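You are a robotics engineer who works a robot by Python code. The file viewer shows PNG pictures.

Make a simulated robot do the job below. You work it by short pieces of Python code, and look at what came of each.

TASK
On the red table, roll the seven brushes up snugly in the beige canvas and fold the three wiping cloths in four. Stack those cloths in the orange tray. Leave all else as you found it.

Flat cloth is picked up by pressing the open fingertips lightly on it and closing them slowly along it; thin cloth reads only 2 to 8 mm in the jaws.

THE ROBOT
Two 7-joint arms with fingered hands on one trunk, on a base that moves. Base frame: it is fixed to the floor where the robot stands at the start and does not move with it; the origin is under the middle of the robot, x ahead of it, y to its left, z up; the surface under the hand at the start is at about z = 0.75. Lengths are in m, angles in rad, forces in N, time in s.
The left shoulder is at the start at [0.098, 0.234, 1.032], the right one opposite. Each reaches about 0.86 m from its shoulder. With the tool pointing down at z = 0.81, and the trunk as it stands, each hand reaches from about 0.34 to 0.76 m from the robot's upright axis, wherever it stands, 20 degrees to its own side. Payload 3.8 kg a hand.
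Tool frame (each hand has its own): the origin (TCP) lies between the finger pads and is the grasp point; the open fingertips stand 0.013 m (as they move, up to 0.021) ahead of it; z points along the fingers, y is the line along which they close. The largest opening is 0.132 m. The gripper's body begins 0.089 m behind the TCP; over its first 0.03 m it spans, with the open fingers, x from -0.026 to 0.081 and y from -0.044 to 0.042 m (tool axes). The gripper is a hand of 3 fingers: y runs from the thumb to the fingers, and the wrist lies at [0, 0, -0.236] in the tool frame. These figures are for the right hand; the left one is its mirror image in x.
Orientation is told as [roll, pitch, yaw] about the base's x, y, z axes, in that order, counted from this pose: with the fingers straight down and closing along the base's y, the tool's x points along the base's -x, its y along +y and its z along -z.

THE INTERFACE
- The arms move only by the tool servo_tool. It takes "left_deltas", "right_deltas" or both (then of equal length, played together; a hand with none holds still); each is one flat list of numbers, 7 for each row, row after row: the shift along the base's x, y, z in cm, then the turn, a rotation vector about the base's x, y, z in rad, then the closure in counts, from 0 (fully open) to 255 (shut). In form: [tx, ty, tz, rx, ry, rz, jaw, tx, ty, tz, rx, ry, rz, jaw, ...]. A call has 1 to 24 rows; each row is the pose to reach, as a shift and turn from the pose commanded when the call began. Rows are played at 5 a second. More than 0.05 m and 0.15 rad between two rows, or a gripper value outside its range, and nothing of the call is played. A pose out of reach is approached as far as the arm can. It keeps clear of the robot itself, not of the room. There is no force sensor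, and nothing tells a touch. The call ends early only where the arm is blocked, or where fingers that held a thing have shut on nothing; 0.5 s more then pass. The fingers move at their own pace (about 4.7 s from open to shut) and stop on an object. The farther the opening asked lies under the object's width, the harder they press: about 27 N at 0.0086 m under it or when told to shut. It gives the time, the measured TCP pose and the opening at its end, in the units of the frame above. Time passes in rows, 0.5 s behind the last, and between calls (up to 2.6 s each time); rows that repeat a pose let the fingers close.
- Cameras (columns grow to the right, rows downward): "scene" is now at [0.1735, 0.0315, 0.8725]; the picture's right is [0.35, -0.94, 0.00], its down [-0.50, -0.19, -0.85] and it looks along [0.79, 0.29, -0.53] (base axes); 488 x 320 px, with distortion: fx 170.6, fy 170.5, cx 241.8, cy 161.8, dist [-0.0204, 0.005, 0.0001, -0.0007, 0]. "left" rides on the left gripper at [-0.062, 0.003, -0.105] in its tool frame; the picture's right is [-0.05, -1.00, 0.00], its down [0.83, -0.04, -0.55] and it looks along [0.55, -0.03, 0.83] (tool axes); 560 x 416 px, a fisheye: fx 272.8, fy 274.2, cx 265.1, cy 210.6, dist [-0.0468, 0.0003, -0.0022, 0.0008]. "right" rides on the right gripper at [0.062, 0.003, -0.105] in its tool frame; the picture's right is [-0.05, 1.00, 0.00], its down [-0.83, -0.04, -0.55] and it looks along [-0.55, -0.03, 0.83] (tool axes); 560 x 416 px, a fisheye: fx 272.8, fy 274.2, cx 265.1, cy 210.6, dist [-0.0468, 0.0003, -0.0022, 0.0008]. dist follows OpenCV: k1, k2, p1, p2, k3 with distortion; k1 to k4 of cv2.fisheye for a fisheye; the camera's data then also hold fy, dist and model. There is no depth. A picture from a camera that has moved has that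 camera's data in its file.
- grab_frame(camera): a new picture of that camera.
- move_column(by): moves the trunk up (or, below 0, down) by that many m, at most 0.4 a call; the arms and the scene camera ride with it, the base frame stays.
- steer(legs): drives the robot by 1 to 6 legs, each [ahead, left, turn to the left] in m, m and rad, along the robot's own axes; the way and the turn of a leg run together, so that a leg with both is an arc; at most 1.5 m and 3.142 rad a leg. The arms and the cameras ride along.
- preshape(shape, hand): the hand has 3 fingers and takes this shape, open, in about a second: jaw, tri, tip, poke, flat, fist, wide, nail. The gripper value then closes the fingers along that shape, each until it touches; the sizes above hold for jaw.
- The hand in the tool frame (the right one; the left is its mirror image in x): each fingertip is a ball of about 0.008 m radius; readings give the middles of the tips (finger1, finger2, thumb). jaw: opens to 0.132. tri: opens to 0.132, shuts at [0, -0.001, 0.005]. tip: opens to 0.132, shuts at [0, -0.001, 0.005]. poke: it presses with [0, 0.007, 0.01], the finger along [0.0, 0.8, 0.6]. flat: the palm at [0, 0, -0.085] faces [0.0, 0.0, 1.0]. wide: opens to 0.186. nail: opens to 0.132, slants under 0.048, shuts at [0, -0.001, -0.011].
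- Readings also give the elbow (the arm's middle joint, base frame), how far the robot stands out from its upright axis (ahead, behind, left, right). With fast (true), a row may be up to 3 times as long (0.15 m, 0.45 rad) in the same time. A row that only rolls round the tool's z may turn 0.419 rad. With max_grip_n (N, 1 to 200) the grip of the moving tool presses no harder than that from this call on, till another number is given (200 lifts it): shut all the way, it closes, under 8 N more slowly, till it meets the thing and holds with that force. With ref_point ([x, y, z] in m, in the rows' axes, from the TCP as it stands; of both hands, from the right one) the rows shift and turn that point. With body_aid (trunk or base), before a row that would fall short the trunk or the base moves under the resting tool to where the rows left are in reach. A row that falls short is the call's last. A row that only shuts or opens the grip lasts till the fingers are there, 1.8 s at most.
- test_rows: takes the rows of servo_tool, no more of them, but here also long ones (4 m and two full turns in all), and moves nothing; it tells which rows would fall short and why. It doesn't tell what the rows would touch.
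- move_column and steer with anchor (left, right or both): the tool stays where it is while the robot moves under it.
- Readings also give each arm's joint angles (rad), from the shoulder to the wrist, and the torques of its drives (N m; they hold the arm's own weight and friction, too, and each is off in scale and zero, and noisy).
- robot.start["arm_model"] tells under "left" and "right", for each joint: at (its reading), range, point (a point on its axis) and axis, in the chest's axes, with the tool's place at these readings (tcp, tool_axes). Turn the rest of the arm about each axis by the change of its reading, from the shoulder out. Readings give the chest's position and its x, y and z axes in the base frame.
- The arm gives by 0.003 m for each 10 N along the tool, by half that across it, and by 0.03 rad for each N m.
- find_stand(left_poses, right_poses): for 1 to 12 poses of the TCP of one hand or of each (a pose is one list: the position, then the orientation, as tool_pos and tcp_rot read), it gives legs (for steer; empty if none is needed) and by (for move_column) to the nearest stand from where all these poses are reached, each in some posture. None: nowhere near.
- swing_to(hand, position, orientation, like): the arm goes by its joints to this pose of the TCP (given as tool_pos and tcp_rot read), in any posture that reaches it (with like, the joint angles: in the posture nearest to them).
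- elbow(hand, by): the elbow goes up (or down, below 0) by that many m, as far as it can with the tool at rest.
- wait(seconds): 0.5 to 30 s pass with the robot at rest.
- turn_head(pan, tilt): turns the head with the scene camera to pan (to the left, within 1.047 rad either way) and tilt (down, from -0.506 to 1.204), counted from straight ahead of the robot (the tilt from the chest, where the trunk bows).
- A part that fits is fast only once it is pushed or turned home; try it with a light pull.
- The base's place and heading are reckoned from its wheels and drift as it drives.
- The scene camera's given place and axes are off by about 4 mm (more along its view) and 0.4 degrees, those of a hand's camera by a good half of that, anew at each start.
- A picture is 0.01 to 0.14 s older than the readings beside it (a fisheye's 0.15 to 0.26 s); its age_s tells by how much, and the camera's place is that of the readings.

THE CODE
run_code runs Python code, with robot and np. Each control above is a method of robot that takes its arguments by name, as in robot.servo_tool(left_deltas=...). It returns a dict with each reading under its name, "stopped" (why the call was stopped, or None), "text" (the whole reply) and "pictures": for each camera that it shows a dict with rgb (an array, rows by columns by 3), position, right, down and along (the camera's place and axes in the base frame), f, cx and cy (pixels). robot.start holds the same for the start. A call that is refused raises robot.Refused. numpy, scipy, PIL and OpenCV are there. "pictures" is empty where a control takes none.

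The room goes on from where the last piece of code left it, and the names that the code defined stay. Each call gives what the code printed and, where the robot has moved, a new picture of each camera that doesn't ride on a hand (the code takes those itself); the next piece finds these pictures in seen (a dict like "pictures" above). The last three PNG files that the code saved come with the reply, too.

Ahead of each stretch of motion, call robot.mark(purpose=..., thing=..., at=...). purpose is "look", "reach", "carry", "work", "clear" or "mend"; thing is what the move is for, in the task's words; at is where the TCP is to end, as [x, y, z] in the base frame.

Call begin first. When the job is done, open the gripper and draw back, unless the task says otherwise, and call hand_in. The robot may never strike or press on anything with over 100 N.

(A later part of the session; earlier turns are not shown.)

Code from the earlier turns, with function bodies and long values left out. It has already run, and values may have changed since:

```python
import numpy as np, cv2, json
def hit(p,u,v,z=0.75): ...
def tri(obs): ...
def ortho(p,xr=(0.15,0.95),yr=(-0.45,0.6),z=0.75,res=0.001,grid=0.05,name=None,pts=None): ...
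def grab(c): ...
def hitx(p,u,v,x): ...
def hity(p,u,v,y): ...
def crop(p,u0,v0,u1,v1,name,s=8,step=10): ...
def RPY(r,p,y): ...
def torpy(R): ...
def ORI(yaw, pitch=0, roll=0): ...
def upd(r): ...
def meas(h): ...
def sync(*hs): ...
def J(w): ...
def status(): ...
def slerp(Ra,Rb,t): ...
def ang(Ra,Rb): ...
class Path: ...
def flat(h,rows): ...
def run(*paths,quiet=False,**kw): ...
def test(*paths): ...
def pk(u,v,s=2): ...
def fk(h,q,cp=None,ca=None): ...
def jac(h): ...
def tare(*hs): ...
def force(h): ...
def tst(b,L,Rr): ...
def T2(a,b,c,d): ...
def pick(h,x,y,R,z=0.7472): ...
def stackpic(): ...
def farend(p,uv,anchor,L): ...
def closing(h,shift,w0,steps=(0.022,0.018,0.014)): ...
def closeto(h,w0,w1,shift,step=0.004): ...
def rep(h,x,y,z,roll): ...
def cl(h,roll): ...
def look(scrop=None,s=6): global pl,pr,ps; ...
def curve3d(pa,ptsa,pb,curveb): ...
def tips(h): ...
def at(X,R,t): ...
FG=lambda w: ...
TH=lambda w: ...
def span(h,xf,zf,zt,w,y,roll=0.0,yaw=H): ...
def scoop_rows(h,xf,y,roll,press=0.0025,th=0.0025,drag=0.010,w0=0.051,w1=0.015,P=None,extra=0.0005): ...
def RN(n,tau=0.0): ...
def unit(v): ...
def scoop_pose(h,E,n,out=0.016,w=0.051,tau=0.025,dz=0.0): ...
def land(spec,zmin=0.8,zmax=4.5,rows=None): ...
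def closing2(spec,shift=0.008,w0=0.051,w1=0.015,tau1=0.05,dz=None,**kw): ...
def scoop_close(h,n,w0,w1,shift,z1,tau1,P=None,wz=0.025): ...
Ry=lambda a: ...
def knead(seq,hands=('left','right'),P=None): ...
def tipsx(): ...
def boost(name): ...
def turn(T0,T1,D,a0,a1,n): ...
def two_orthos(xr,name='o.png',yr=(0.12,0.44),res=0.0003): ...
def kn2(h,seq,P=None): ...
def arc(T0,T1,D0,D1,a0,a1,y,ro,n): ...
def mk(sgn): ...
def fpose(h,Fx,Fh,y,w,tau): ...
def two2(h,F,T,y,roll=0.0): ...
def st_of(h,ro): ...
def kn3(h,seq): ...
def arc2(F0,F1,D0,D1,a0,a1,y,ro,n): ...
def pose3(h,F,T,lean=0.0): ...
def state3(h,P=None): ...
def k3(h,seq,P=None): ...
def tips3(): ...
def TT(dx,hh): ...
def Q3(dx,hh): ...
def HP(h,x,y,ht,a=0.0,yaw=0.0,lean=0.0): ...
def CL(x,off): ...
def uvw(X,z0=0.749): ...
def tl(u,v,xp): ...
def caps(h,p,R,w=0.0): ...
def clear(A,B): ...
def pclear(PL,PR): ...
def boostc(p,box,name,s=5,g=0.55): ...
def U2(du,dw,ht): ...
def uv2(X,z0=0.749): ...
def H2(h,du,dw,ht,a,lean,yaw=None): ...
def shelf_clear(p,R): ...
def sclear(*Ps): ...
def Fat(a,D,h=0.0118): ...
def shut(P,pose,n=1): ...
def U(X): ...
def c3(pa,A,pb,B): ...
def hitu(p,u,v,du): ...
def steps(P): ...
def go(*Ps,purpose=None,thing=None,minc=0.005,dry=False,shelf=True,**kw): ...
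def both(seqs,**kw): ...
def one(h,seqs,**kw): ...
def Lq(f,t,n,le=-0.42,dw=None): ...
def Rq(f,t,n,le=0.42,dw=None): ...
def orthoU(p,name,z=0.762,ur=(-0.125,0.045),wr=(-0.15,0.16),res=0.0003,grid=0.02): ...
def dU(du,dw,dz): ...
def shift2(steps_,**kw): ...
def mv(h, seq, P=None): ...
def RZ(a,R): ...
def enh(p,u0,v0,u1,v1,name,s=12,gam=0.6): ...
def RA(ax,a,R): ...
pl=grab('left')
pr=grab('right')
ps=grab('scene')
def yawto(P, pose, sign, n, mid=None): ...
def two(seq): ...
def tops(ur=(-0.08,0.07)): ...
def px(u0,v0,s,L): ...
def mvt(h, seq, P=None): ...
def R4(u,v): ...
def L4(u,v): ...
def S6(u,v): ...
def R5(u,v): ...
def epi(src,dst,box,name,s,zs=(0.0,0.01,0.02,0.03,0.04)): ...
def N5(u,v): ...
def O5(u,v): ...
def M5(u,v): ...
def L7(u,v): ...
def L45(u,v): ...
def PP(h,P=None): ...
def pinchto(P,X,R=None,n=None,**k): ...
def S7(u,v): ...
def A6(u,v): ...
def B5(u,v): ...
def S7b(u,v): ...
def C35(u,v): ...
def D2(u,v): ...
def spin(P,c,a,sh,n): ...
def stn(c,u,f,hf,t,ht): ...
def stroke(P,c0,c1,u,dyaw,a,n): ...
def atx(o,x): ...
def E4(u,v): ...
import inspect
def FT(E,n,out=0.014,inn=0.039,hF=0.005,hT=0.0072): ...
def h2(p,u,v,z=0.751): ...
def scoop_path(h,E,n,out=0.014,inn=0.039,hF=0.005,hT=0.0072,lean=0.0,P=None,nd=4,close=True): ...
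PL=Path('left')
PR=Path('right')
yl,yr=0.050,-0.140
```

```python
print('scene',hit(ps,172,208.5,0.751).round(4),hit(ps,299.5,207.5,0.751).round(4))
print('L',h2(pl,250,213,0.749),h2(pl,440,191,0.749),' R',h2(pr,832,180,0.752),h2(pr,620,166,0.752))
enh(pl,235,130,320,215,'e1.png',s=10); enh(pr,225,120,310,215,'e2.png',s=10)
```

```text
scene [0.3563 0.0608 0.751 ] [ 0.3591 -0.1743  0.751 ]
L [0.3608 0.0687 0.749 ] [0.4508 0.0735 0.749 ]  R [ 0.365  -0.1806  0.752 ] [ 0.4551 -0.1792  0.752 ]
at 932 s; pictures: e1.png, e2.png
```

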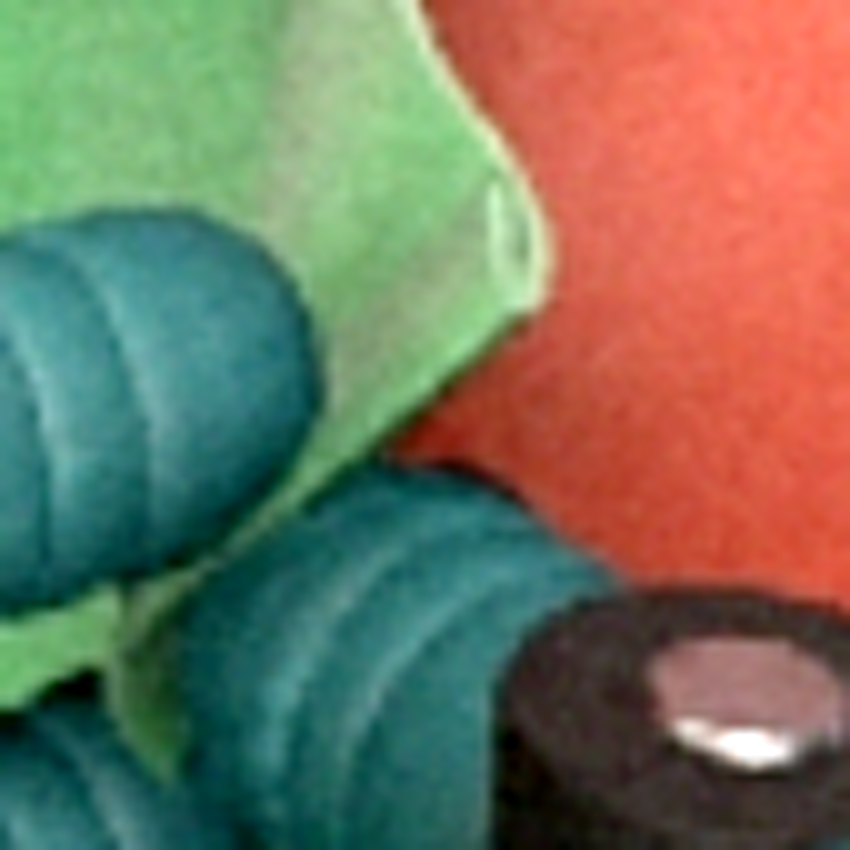

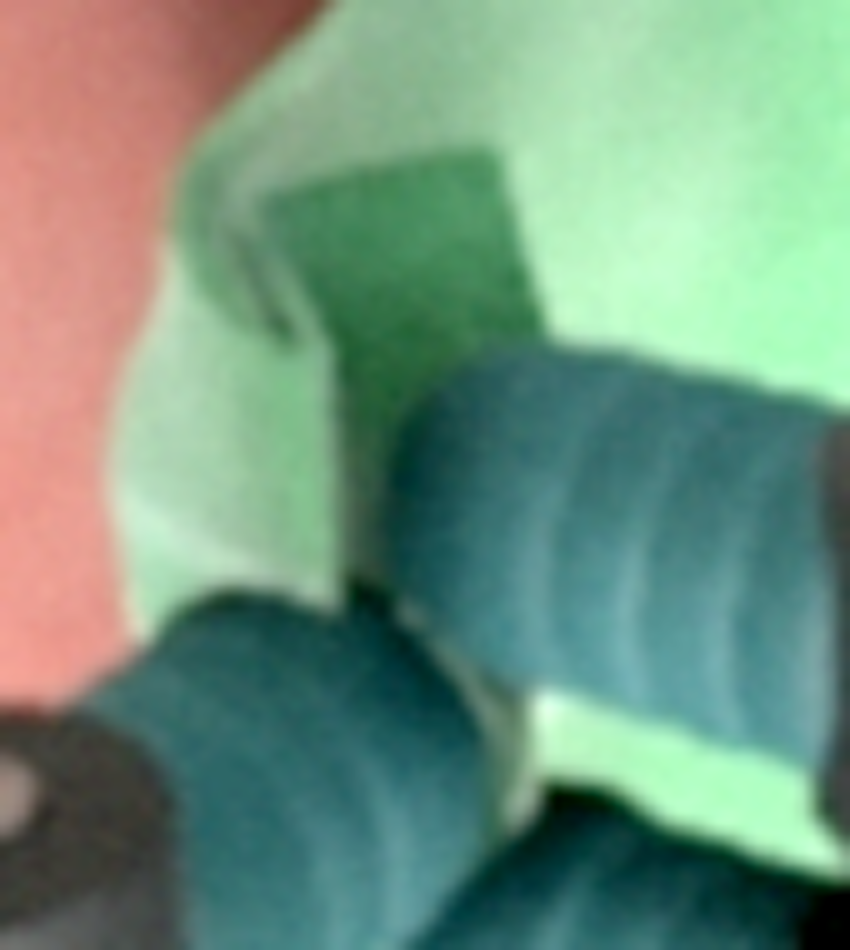

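```python
PL=Path('left'); PR=Path('right')
for (xl,hl),(xr,hr),n in [((0.455,0.103),(0.462,0.084),2),((0.415,0.068),(0.432,0.058),3),((0.388,0.030),(0.410,0.030),3)]:
    pinchto(PL,(xl,0.047,hl),n=n); pinchto(PR,(xr,-0.144,hr),n=n)
go(PL,PR,purpose='work',thing='green wiping cloth')
look((150,130,340,240),s=6)
```

```text
hands (0.0802, 12, 12) shelf 0.0754 steps [array([0.019, 0.   ]), array([0.015, 0.   ])] rows 8 reach True
left F [0.3822 0.045  0.031 ] dh -0.0012 T [0.3928 0.0459 0.0333] w 0.0038 errz -0.3
right F [ 0.4016 -0.1443  0.0313] dh 0.0003 T [ 0.4133 -0.1445  0.033 ] w 0.0061 errz -0.3
at 934 s; pictures: scene, r.png, l.png, a.png
```

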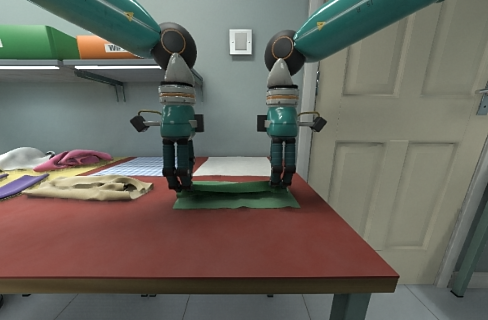

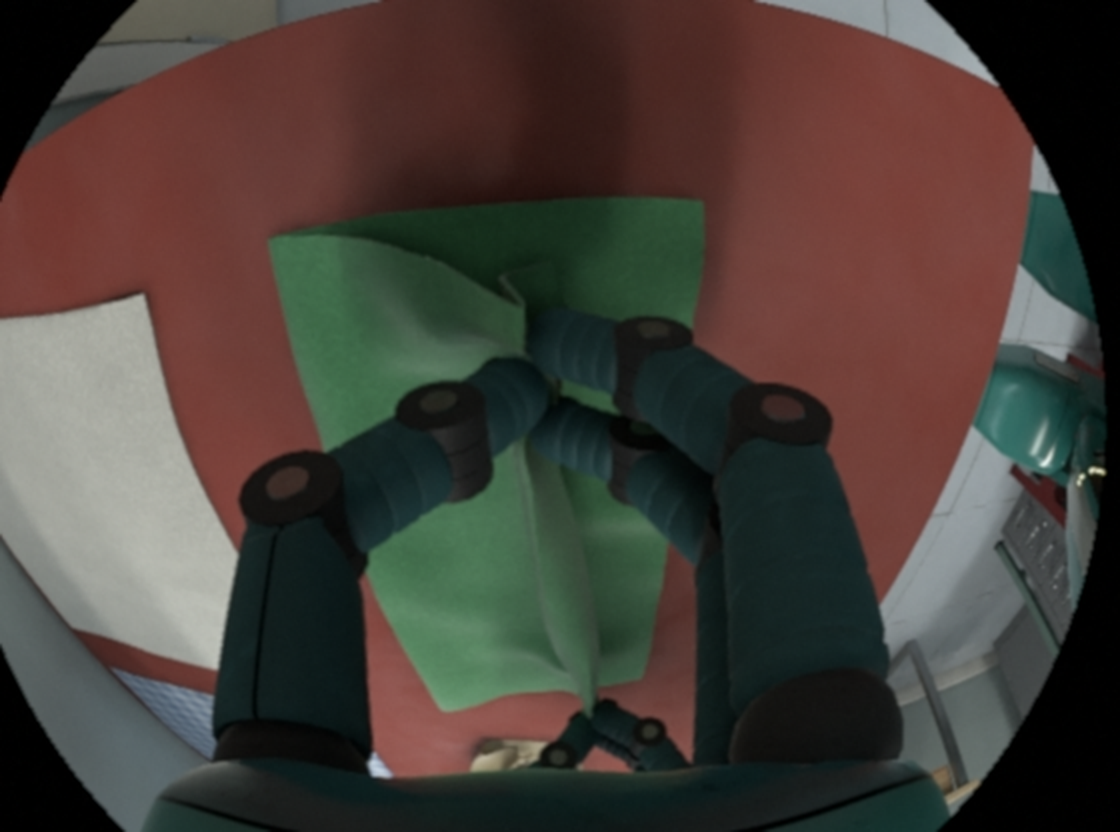

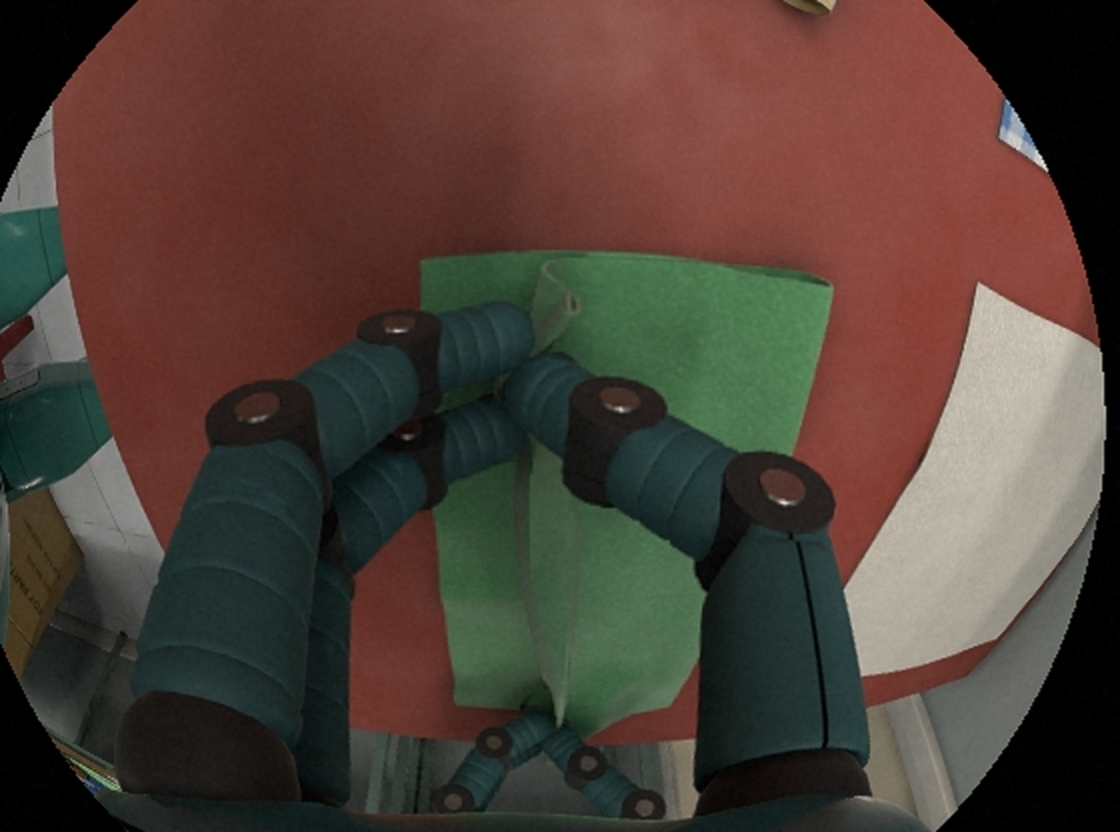

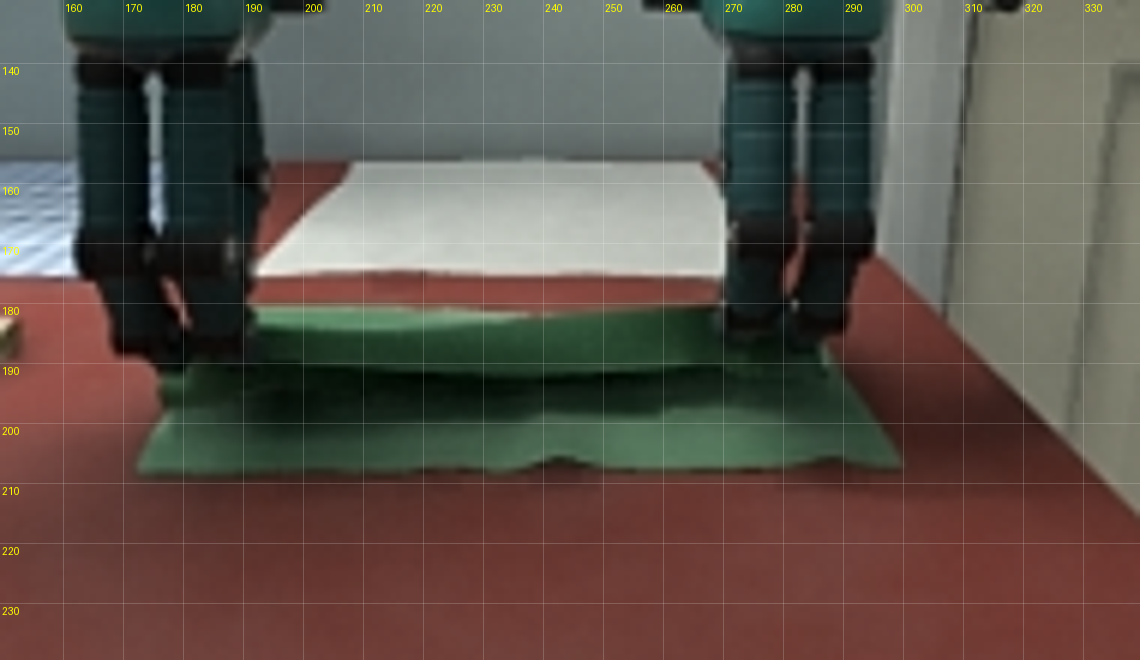

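```python
print('L corner',h2(pl,421,260,0.749),'fold',h2(pl,833,288,0.752),' R corner',h2(pr,704,201,0.752),'fold',h2(pr,270,240,0.756))
print('held corner R',tri([(pr,551/2,263/2),(ps,287,192)]), 'held L', tri([(pl,570/2,295/2),(ps,176.5,191)]))
```

```text
L corner [0.3575 0.0651 0.749 ] fold [0.4744 0.0689 0.752 ]  R corner [ 0.3619 -0.1821  0.752 ] fold [ 0.4783 -0.1806  0.756 ]
held corner R (array([ 0.40410722, -0.16468388,  0.75981585]), [0.002739532981132213, 0.002739532981132218]) held L (array([0.39530426, 0.06433701, 0.76786532]), [0.0005981137951683906, 0.0005981137951684031])
at 934 s; pictures: none, as the robot has not moved
```

```python
PL=Path('left'); PR=Path('right')
pinchto(PL,(0.381,0.043,0.0095),n=3); pinchto(PR,(0.404,-0.149,0.0095),n=3)
k3('left',[((0.367,0.043,0.009),(0.389,0.043,0.009),0,2),((0.347,0.043,0.0085),(0.389,0.043,0.009),0,6)],PL)
k3('right',[((0.388,-0.149,0.009),(0.412,-0.149,0.009),0,2),((0.355,-0.149,0.0085),(0.412,-0.149,0.009),0,6)],PR)
go(PL,PR,purpose='work',thing='green wiping cloth')
look((150,130,340,240),s=6)
```

```text
hands (0.081, 12, 12) shelf 0.1571 steps [array([0.007, 0.038]), array([0.007, 0.037])] rows 11 reach True
left F [0.3481 0.0422 0.0099] dh 0.0003 T [0.3901 0.0424 0.0096] w 0.0247 errz 0.9
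right F [ 0.3545 -0.149   0.0098] dh 0.0002 T [ 0.4122 -0.1486  0.008 ] w 0.0396 errz 0.2
at 937 s; pictures: scene, r.png, l.png, a.png
```

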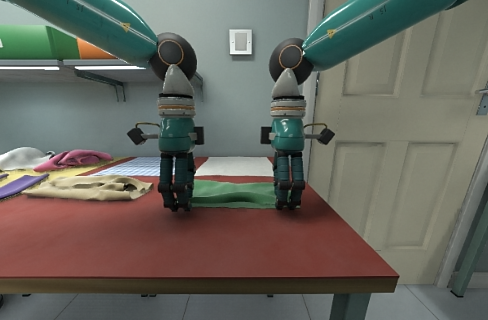

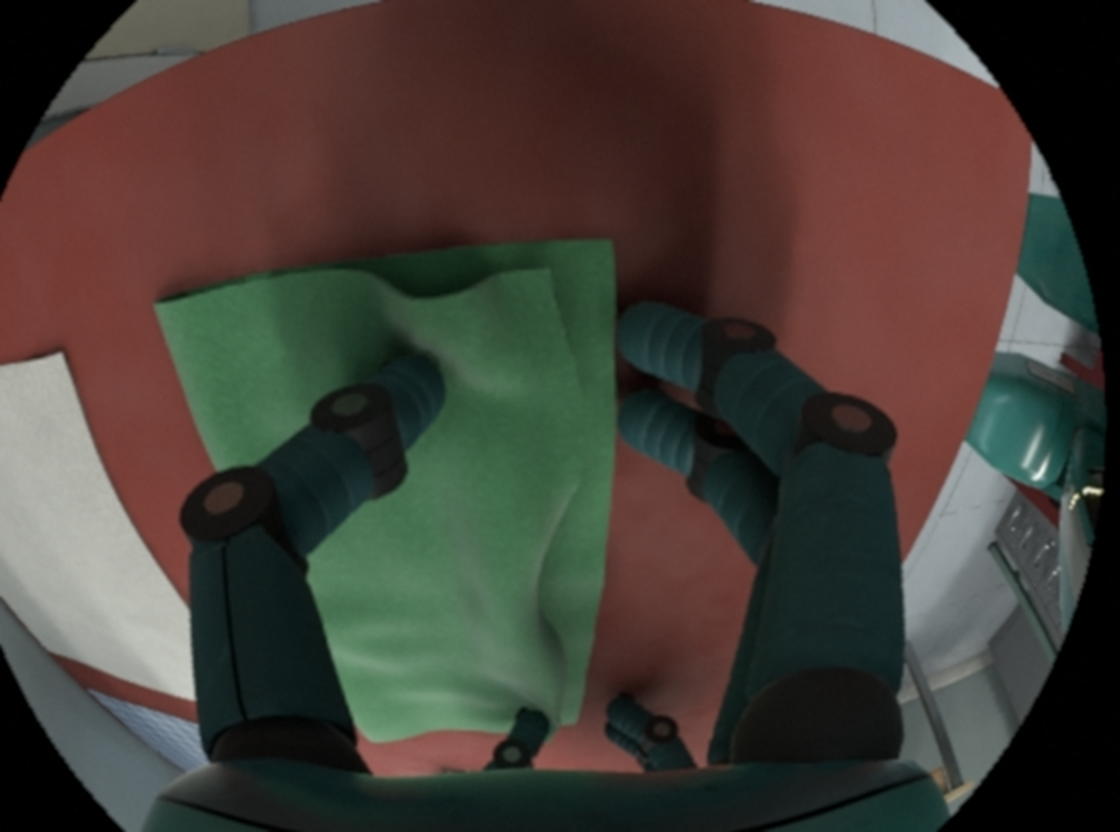

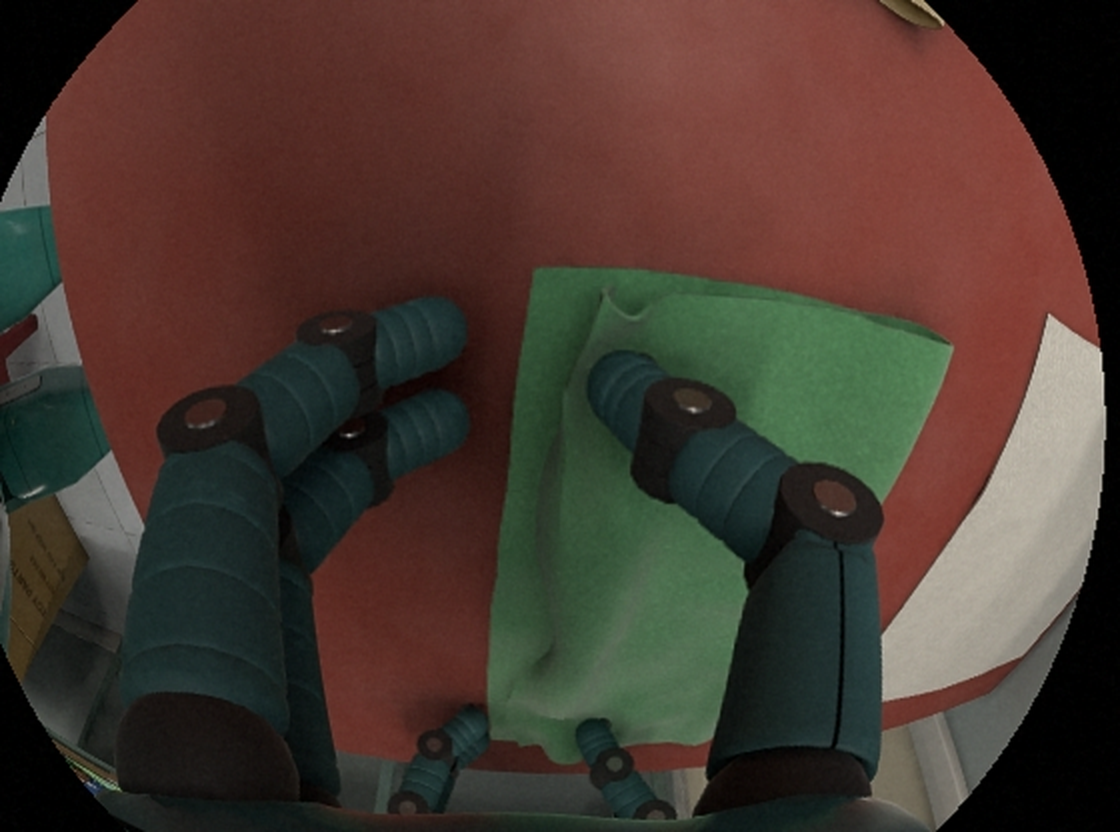

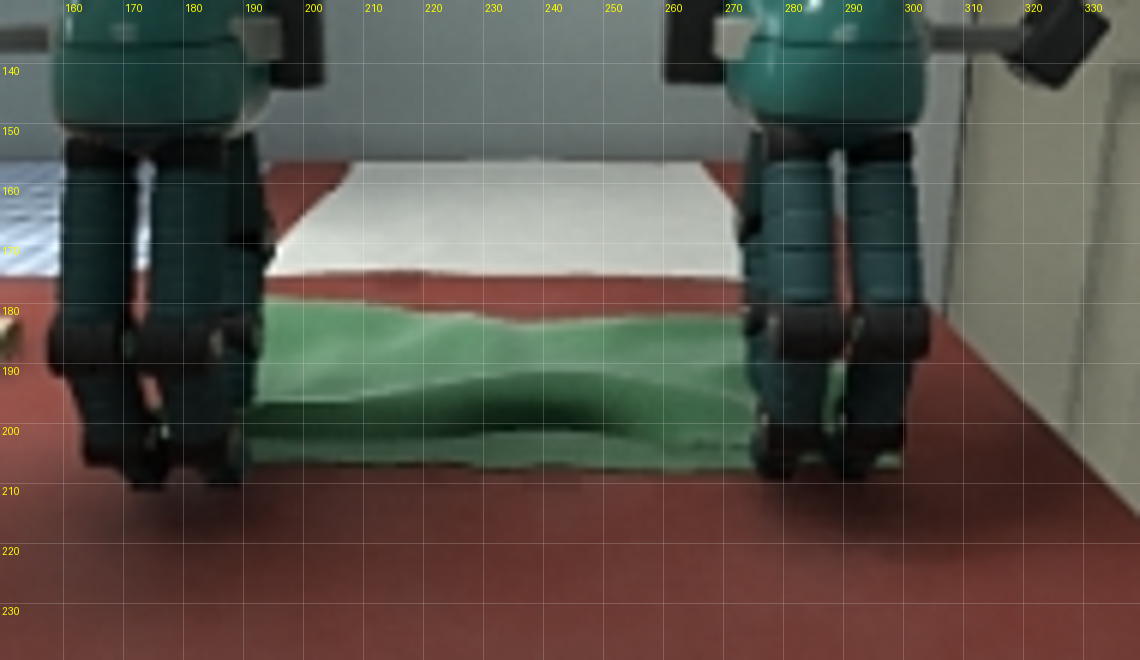

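```python
tips3()
pr=grab('right'); pl=grab('left'); ps=grab('scene')
enh(pl,220,120,340,400,'e1.png',s=4,gam=0.8); enh(pr,200,110,330,390,'e2.png',s=4,gam=0.8)
enh(ps,165,170,310,215,'e3.png',s=8,gam=0.6)
print('L bottom',h2(pl,535,268,0.749),'top corner',h2(pl,605,288,0.760),h2(pl,640,317,0.751),h2(pl,563,400,0.755),h2(pl,556,640,0.76),'fold',h2(pl,952,346,0.751))
print('R bottom',h2(pr,611,240,0.752),'top corner',h2(pr,549,268,0.754),h2(pr,582,400,0.754),'fold',h2(pr,157,303,0.754))
```

```text
left F [0.3481 0.0422 0.0099] dh 0.0003 T [0.3901 0.0424 0.0096] w 0.0247 errz 0.9
right F [ 0.3545 -0.149   0.0098] dh 0.0002 T [ 0.4122 -0.1486  0.008 ] w 0.0396 errz 0.2
L bottom [0.3675 0.0672 0.749 ] top corner [0.382  0.0674 0.76  ] [0.3923 0.0578 0.751 ] [0.376  0.0367 0.755 ] [ 0.3822 -0.0578  0.76  ] fold [0.4926 0.0622 0.751 ]
R bottom [ 0.3638 -0.1809  0.752 ] top corner [ 0.378  -0.1754  0.754 ] [ 0.3708 -0.1406  0.754 ] fold [ 0.4823 -0.1792  0.754 ]
at 937 s; pictures: e1.png, e2.png, e3.png
```

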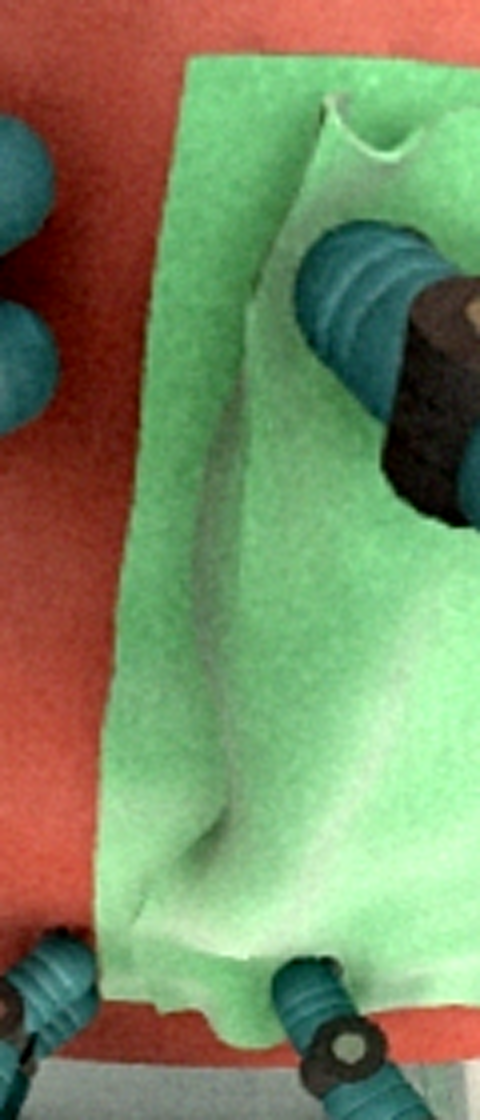

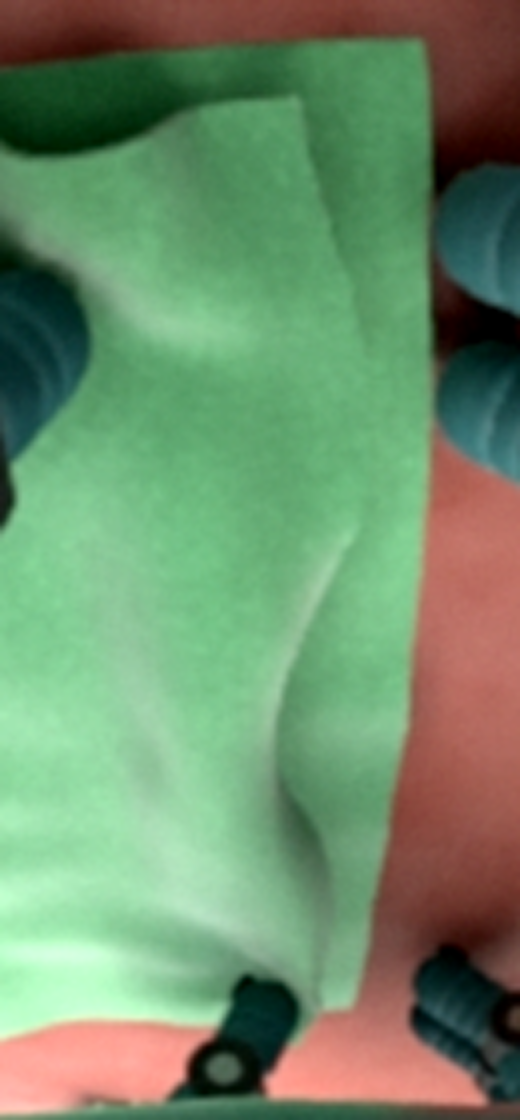

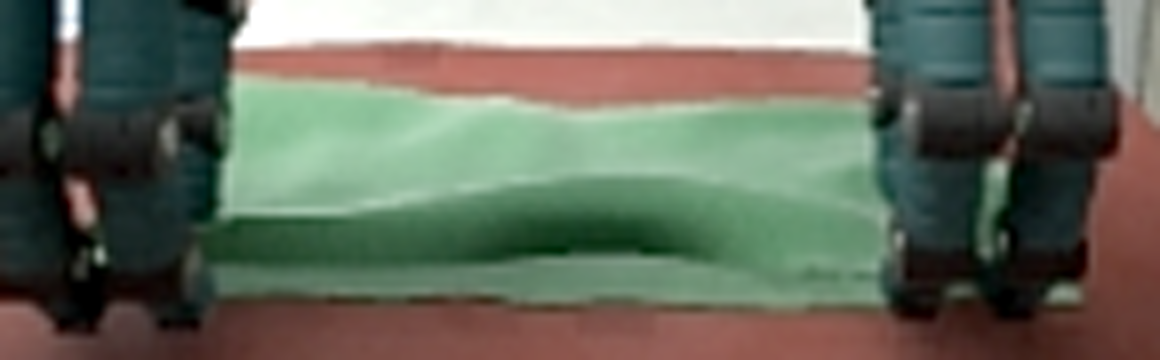

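```python
PL=k3('left',[((0.341,0.045,0.013),(0.383,0.046,0.0088),0,3),((0.339,0.046,0.030),(0.383,0.047,0.030),0,2)])
PR=k3('right',[((0.344,-0.153,0.013),(0.400,-0.153,0.0078),0,3),((0.344,-0.153,0.030),(0.400,-0.153,0.030),0,2)])
go(PL,PR,purpose='work',thing='green wiping cloth')
PL=Path('left'); yawto(PL,pose3('left',*FT((0.425,0.068),(0,-1),hF=0.045,hT=0.047),0.0),-1,12,mid=(0,0,0.015))
PR=Path('right').to(*pose3('right',(0.40,-0.19,0.12),(0.455,-0.19,0.12),0.0),n=8)
go(PL,PR,purpose='reach',thing='green wiping cloth')
look((150,130,340,240),s=6)
```

```text
hands (0.0829, 12, 12) shelf 0.1564 steps [array([0.01 , 0.052]), array([0.01 , 0.046])] rows 5 reach True
left F [0.3394 0.0448 0.03  ] dh 0.0014 T [0.3833 0.0461 0.0293] w 0.0283 errz -0.2
right F [ 0.3438 -0.1532  0.0299] dh 0.001 T [ 0.3993 -0.1533  0.0297] w 0.0391 errz 0.1
hands (0.0943, 12, 12) shelf 0.118 steps [array([0.008, 0.133]), array([0.014, 0.   ])] rows 12 reach True
left F [0.4254 0.0818 0.0448] dh 0.0004 T [0.4258 0.0288 0.0466] w 0.0358 errz -0.2
right F [ 0.3995 -0.1903  0.12  ] dh 0.0002 T [ 0.4545 -0.1907  0.1192] w 0.0385 errz -0.3
at 942 s; pictures: scene, r.png, l.png, a.png
```

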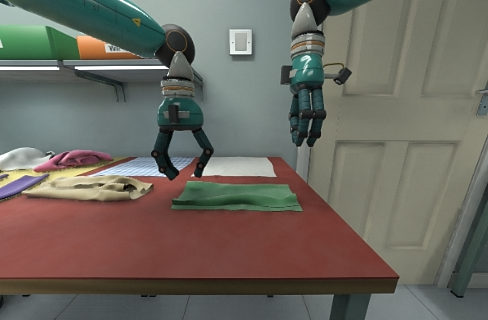

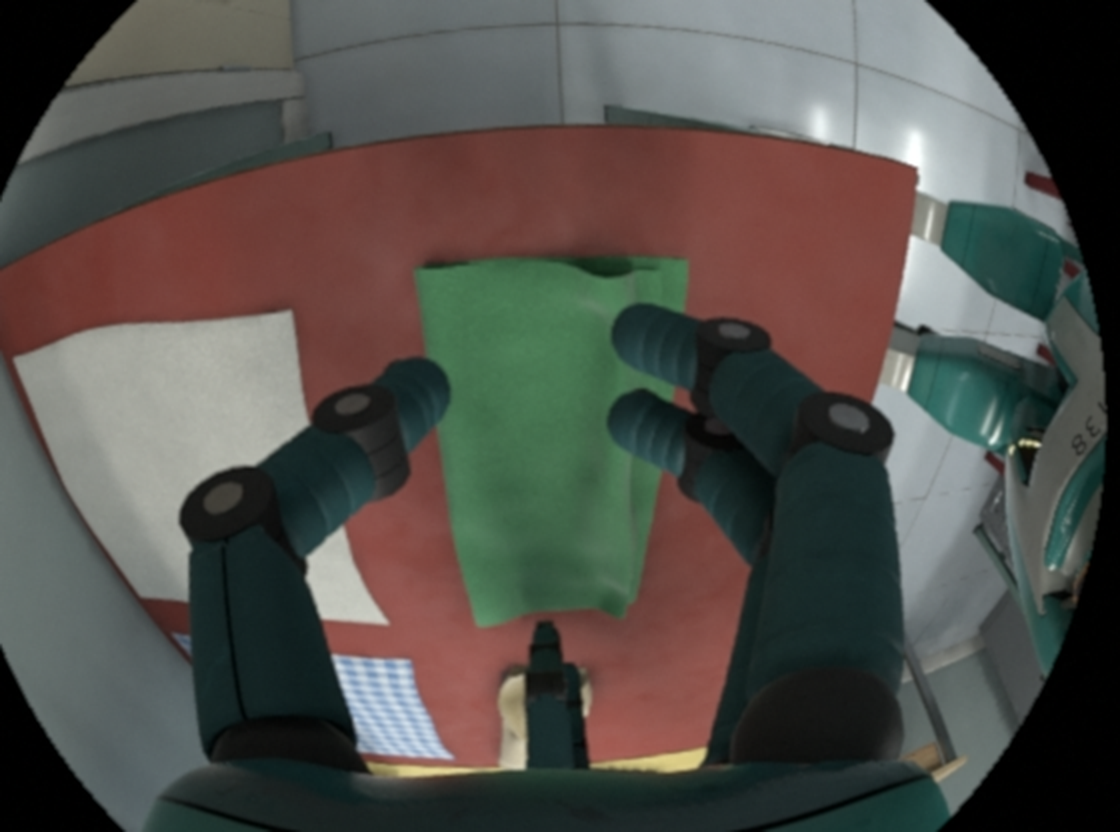

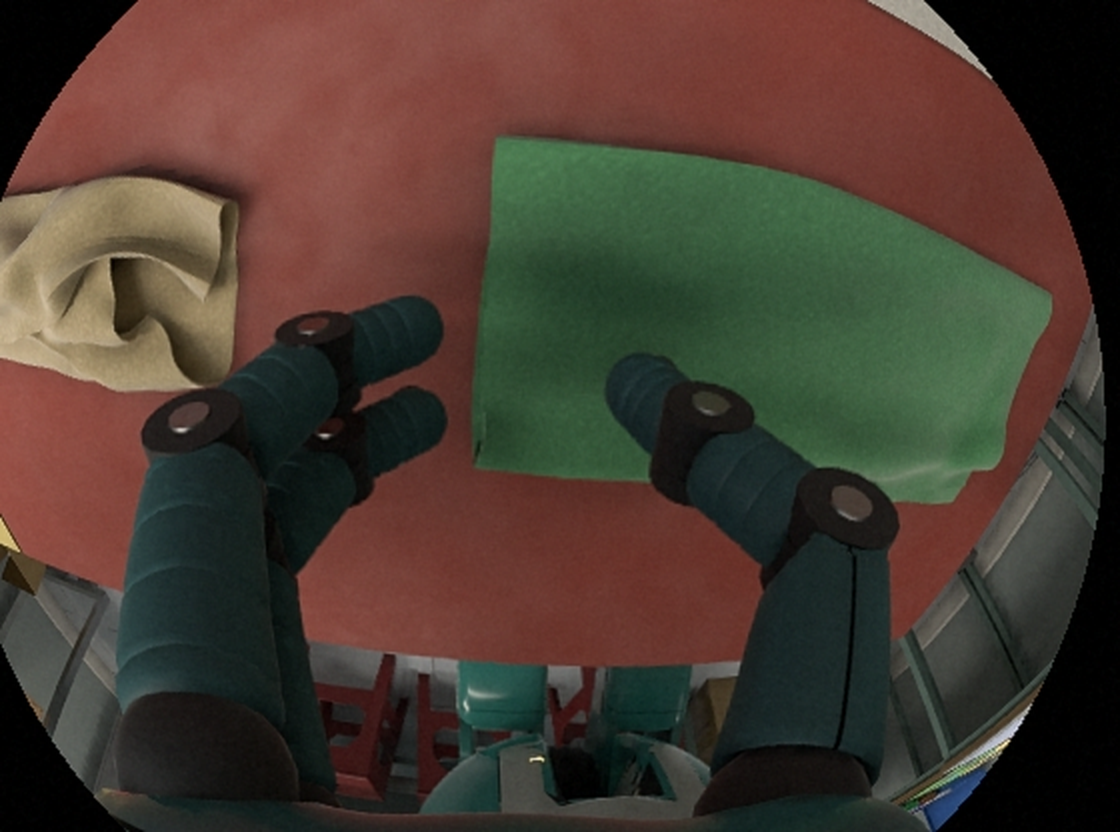

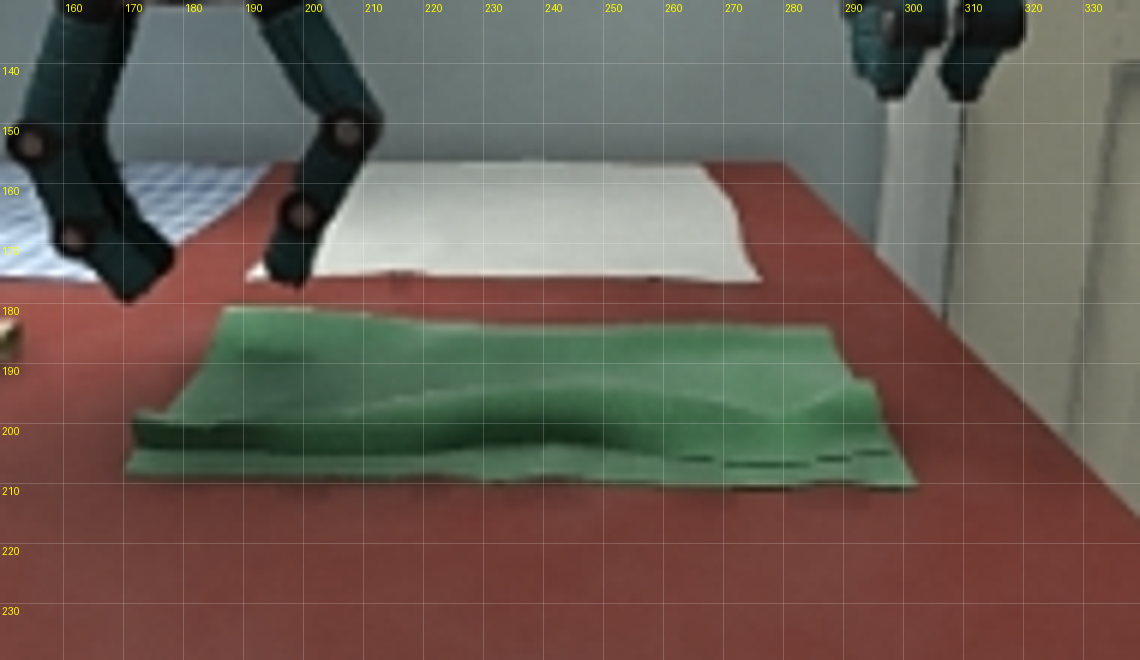

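```python
for u,v in [(497,137),(485,270),(478,340),(473,430),(476,467)]: print(h2(pl,u,v,0.750))
print('right end',h2(pr,416,269,0.753),h2(pr,688,259,0.752),h2(pr,660,270,0.754))
print('left end from right cam',h2(pr,478,628,0.753),h2(pr,626,617,0.753))
print('roll end',h2(pl,238,205,0.765),h2(pl,230,385,0.76))
```

```text
[0.4769 0.0667 0.75  ]
[0.4374 0.0689 0.75  ]
[0.4145 0.0707 0.75  ]
[0.3808 0.0724 0.75  ]
[0.3647 0.0715 0.75  ]
right end [ 0.4734 -0.1843  0.753 ] [ 0.3522 -0.1827  0.752 ] [ 0.3658 -0.1781  0.754 ]
left end from right cam [0.474  0.0758 0.753 ] [0.3663 0.0738 0.753 ]
roll end [0.4635 0.1381 0.765 ] [0.4022 0.1554 0.76  ]
at 942 s; pictures: none, as the robot has not moved
```

```python
PL=scoop_path('left',(0.419,0.0705),(-0.05,-1),hT=0.008)
PL.hold(3,255)
go(PL,purpose='reach',thing='green wiping cloth',max_grip_n=20)
PL=Path('left'); pinchto(PL,(0.418,0.046,0.02),n=2); pinchto(PL,(0.418,0.035,0.06),RN((0,-1)),n=3)
go(PL,purpose='work',thing='green wiping cloth')
look((150,130,340,240),s=6)
```

```text
hands (0.157, 10, 12) shelf 0.1202 steps [array([0.008, 0.013])] rows 15 reach True
left F [0.4183 0.052  0.0073] dh 0.0005 T [0.4179 0.0395 0.0083] w 0.0 errz 1.6
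right F [ 0.3992 -0.1902  0.1204] dh 0.0003 T [ 0.4542 -0.1906  0.1197] w 0.0385 errz 0.1
hands (0.1339, 10, 12) shelf 0.1273 steps [array([0.014, 0.023])] rows 5 reach True
left F [0.4188 0.038  0.0594] dh -0.0006 T [0.4184 0.0316 0.0623] w 0.0 errz 0.1
right F [ 0.3995 -0.1902  0.1201] dh 0.0002 T [ 0.4545 -0.1906  0.1193] w 0.0385 errz -0.2
at 947 s; pictures: scene, r.png, l.png, a.png
```

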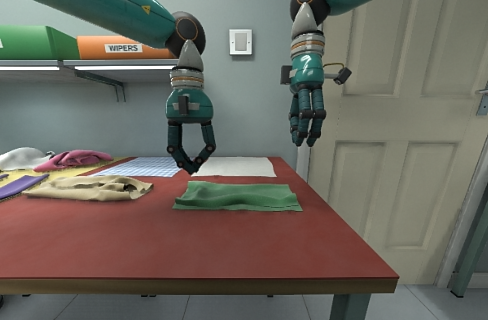

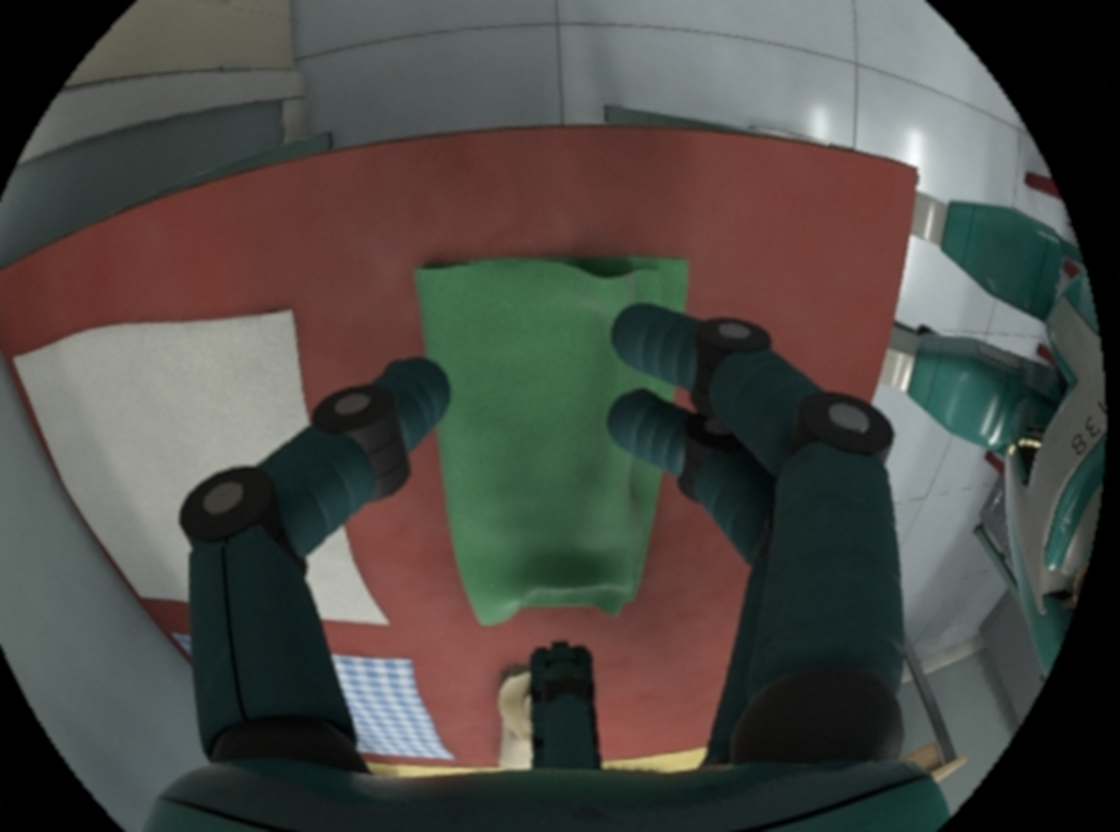

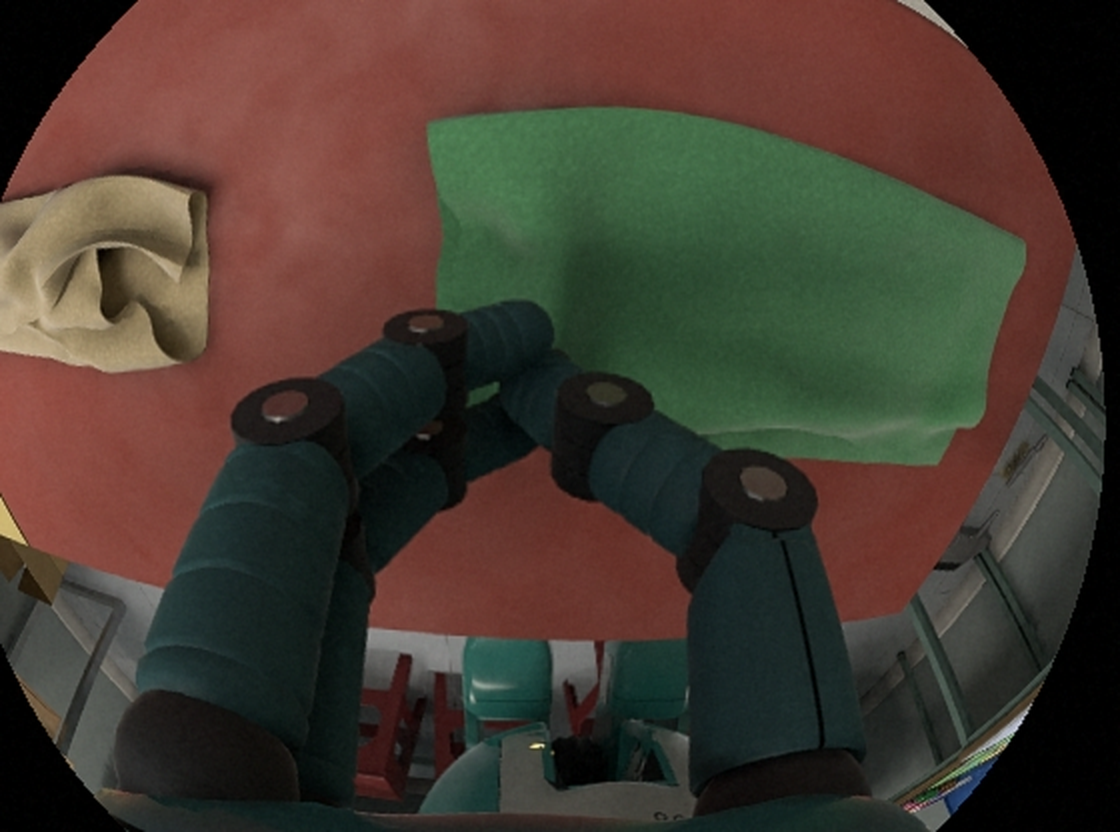

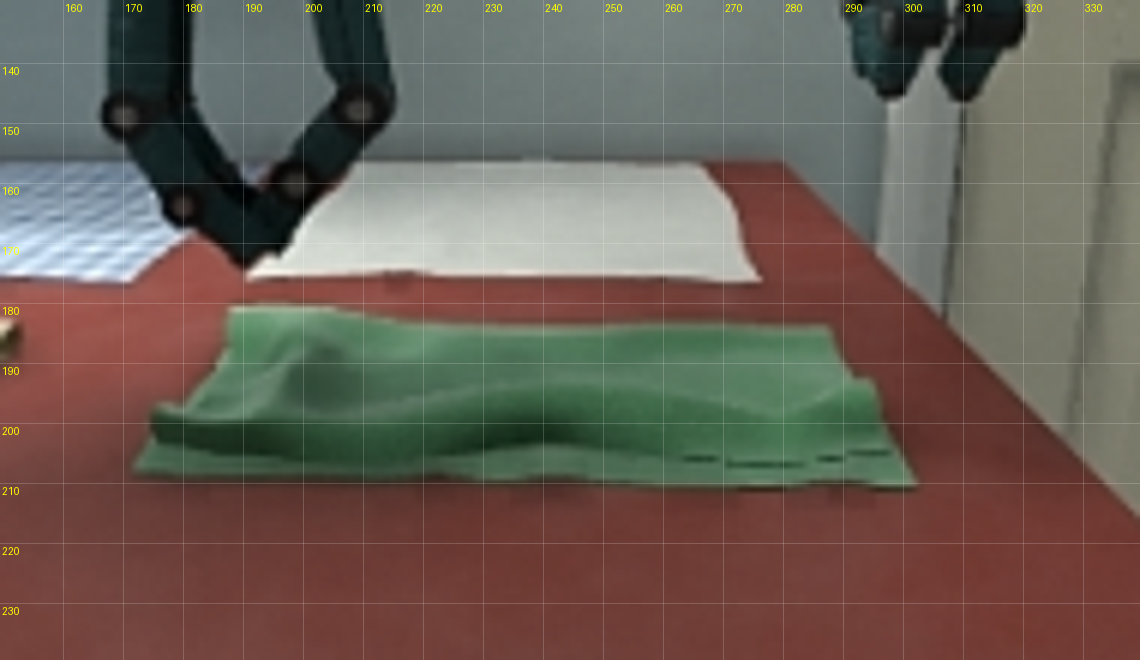

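```python
def ridge_path(h,E,n,a=0.003,b=0.061,hF=0.0072,hT=0.0078,lean=0.0,P=None,nd=5,nc=7,dend=0.032,hover=0.010):
    # fingers land a inside the edge, thumb b inside; the fingers slide to the resting thumb
    n=unit(np.array(n,float)[:2]); F,T=FT(E,n,-a,b,hF,hT)
    up=lambda X,d:(X[0],X[1],X[2]+d)
    F2=(*(np.array(T[:2])-n*dend),hF)
    return k3(h,[(up(F,hover),up(T,hover),lean,nd),(F,T,lean,3),(F2,T,lean,nc)],P)
print(h2(pl,443,240,0.750),h2(pl,437,300,0.750))
PL=ridge_path('left',(0.419,0.068),(-0.05,-1),nd=8)
go(PL,purpose='mend',thing='green wiping cloth',max_grip_n=20)
look((150,130,340,240),s=6)
```

```text
[0.4356 0.0631 0.75  ] [0.4151 0.0653 0.75  ]
hands (0.1157, 10, 12) shelf 0.1293 steps [array([0.005, 0.017])] rows 18 reach True
left F [0.4177 0.0383 0.0083] dh 0.0006 T [0.4164 0.0081 0.0079] w 0.0149 errz 0.7
right F [ 0.3994 -0.1902  0.1201] dh 0.0002 T [ 0.4544 -0.1906  0.1193] w 0.0385 errz -0.2
at 951 s; pictures: scene, r.png, l.png, a.png
```

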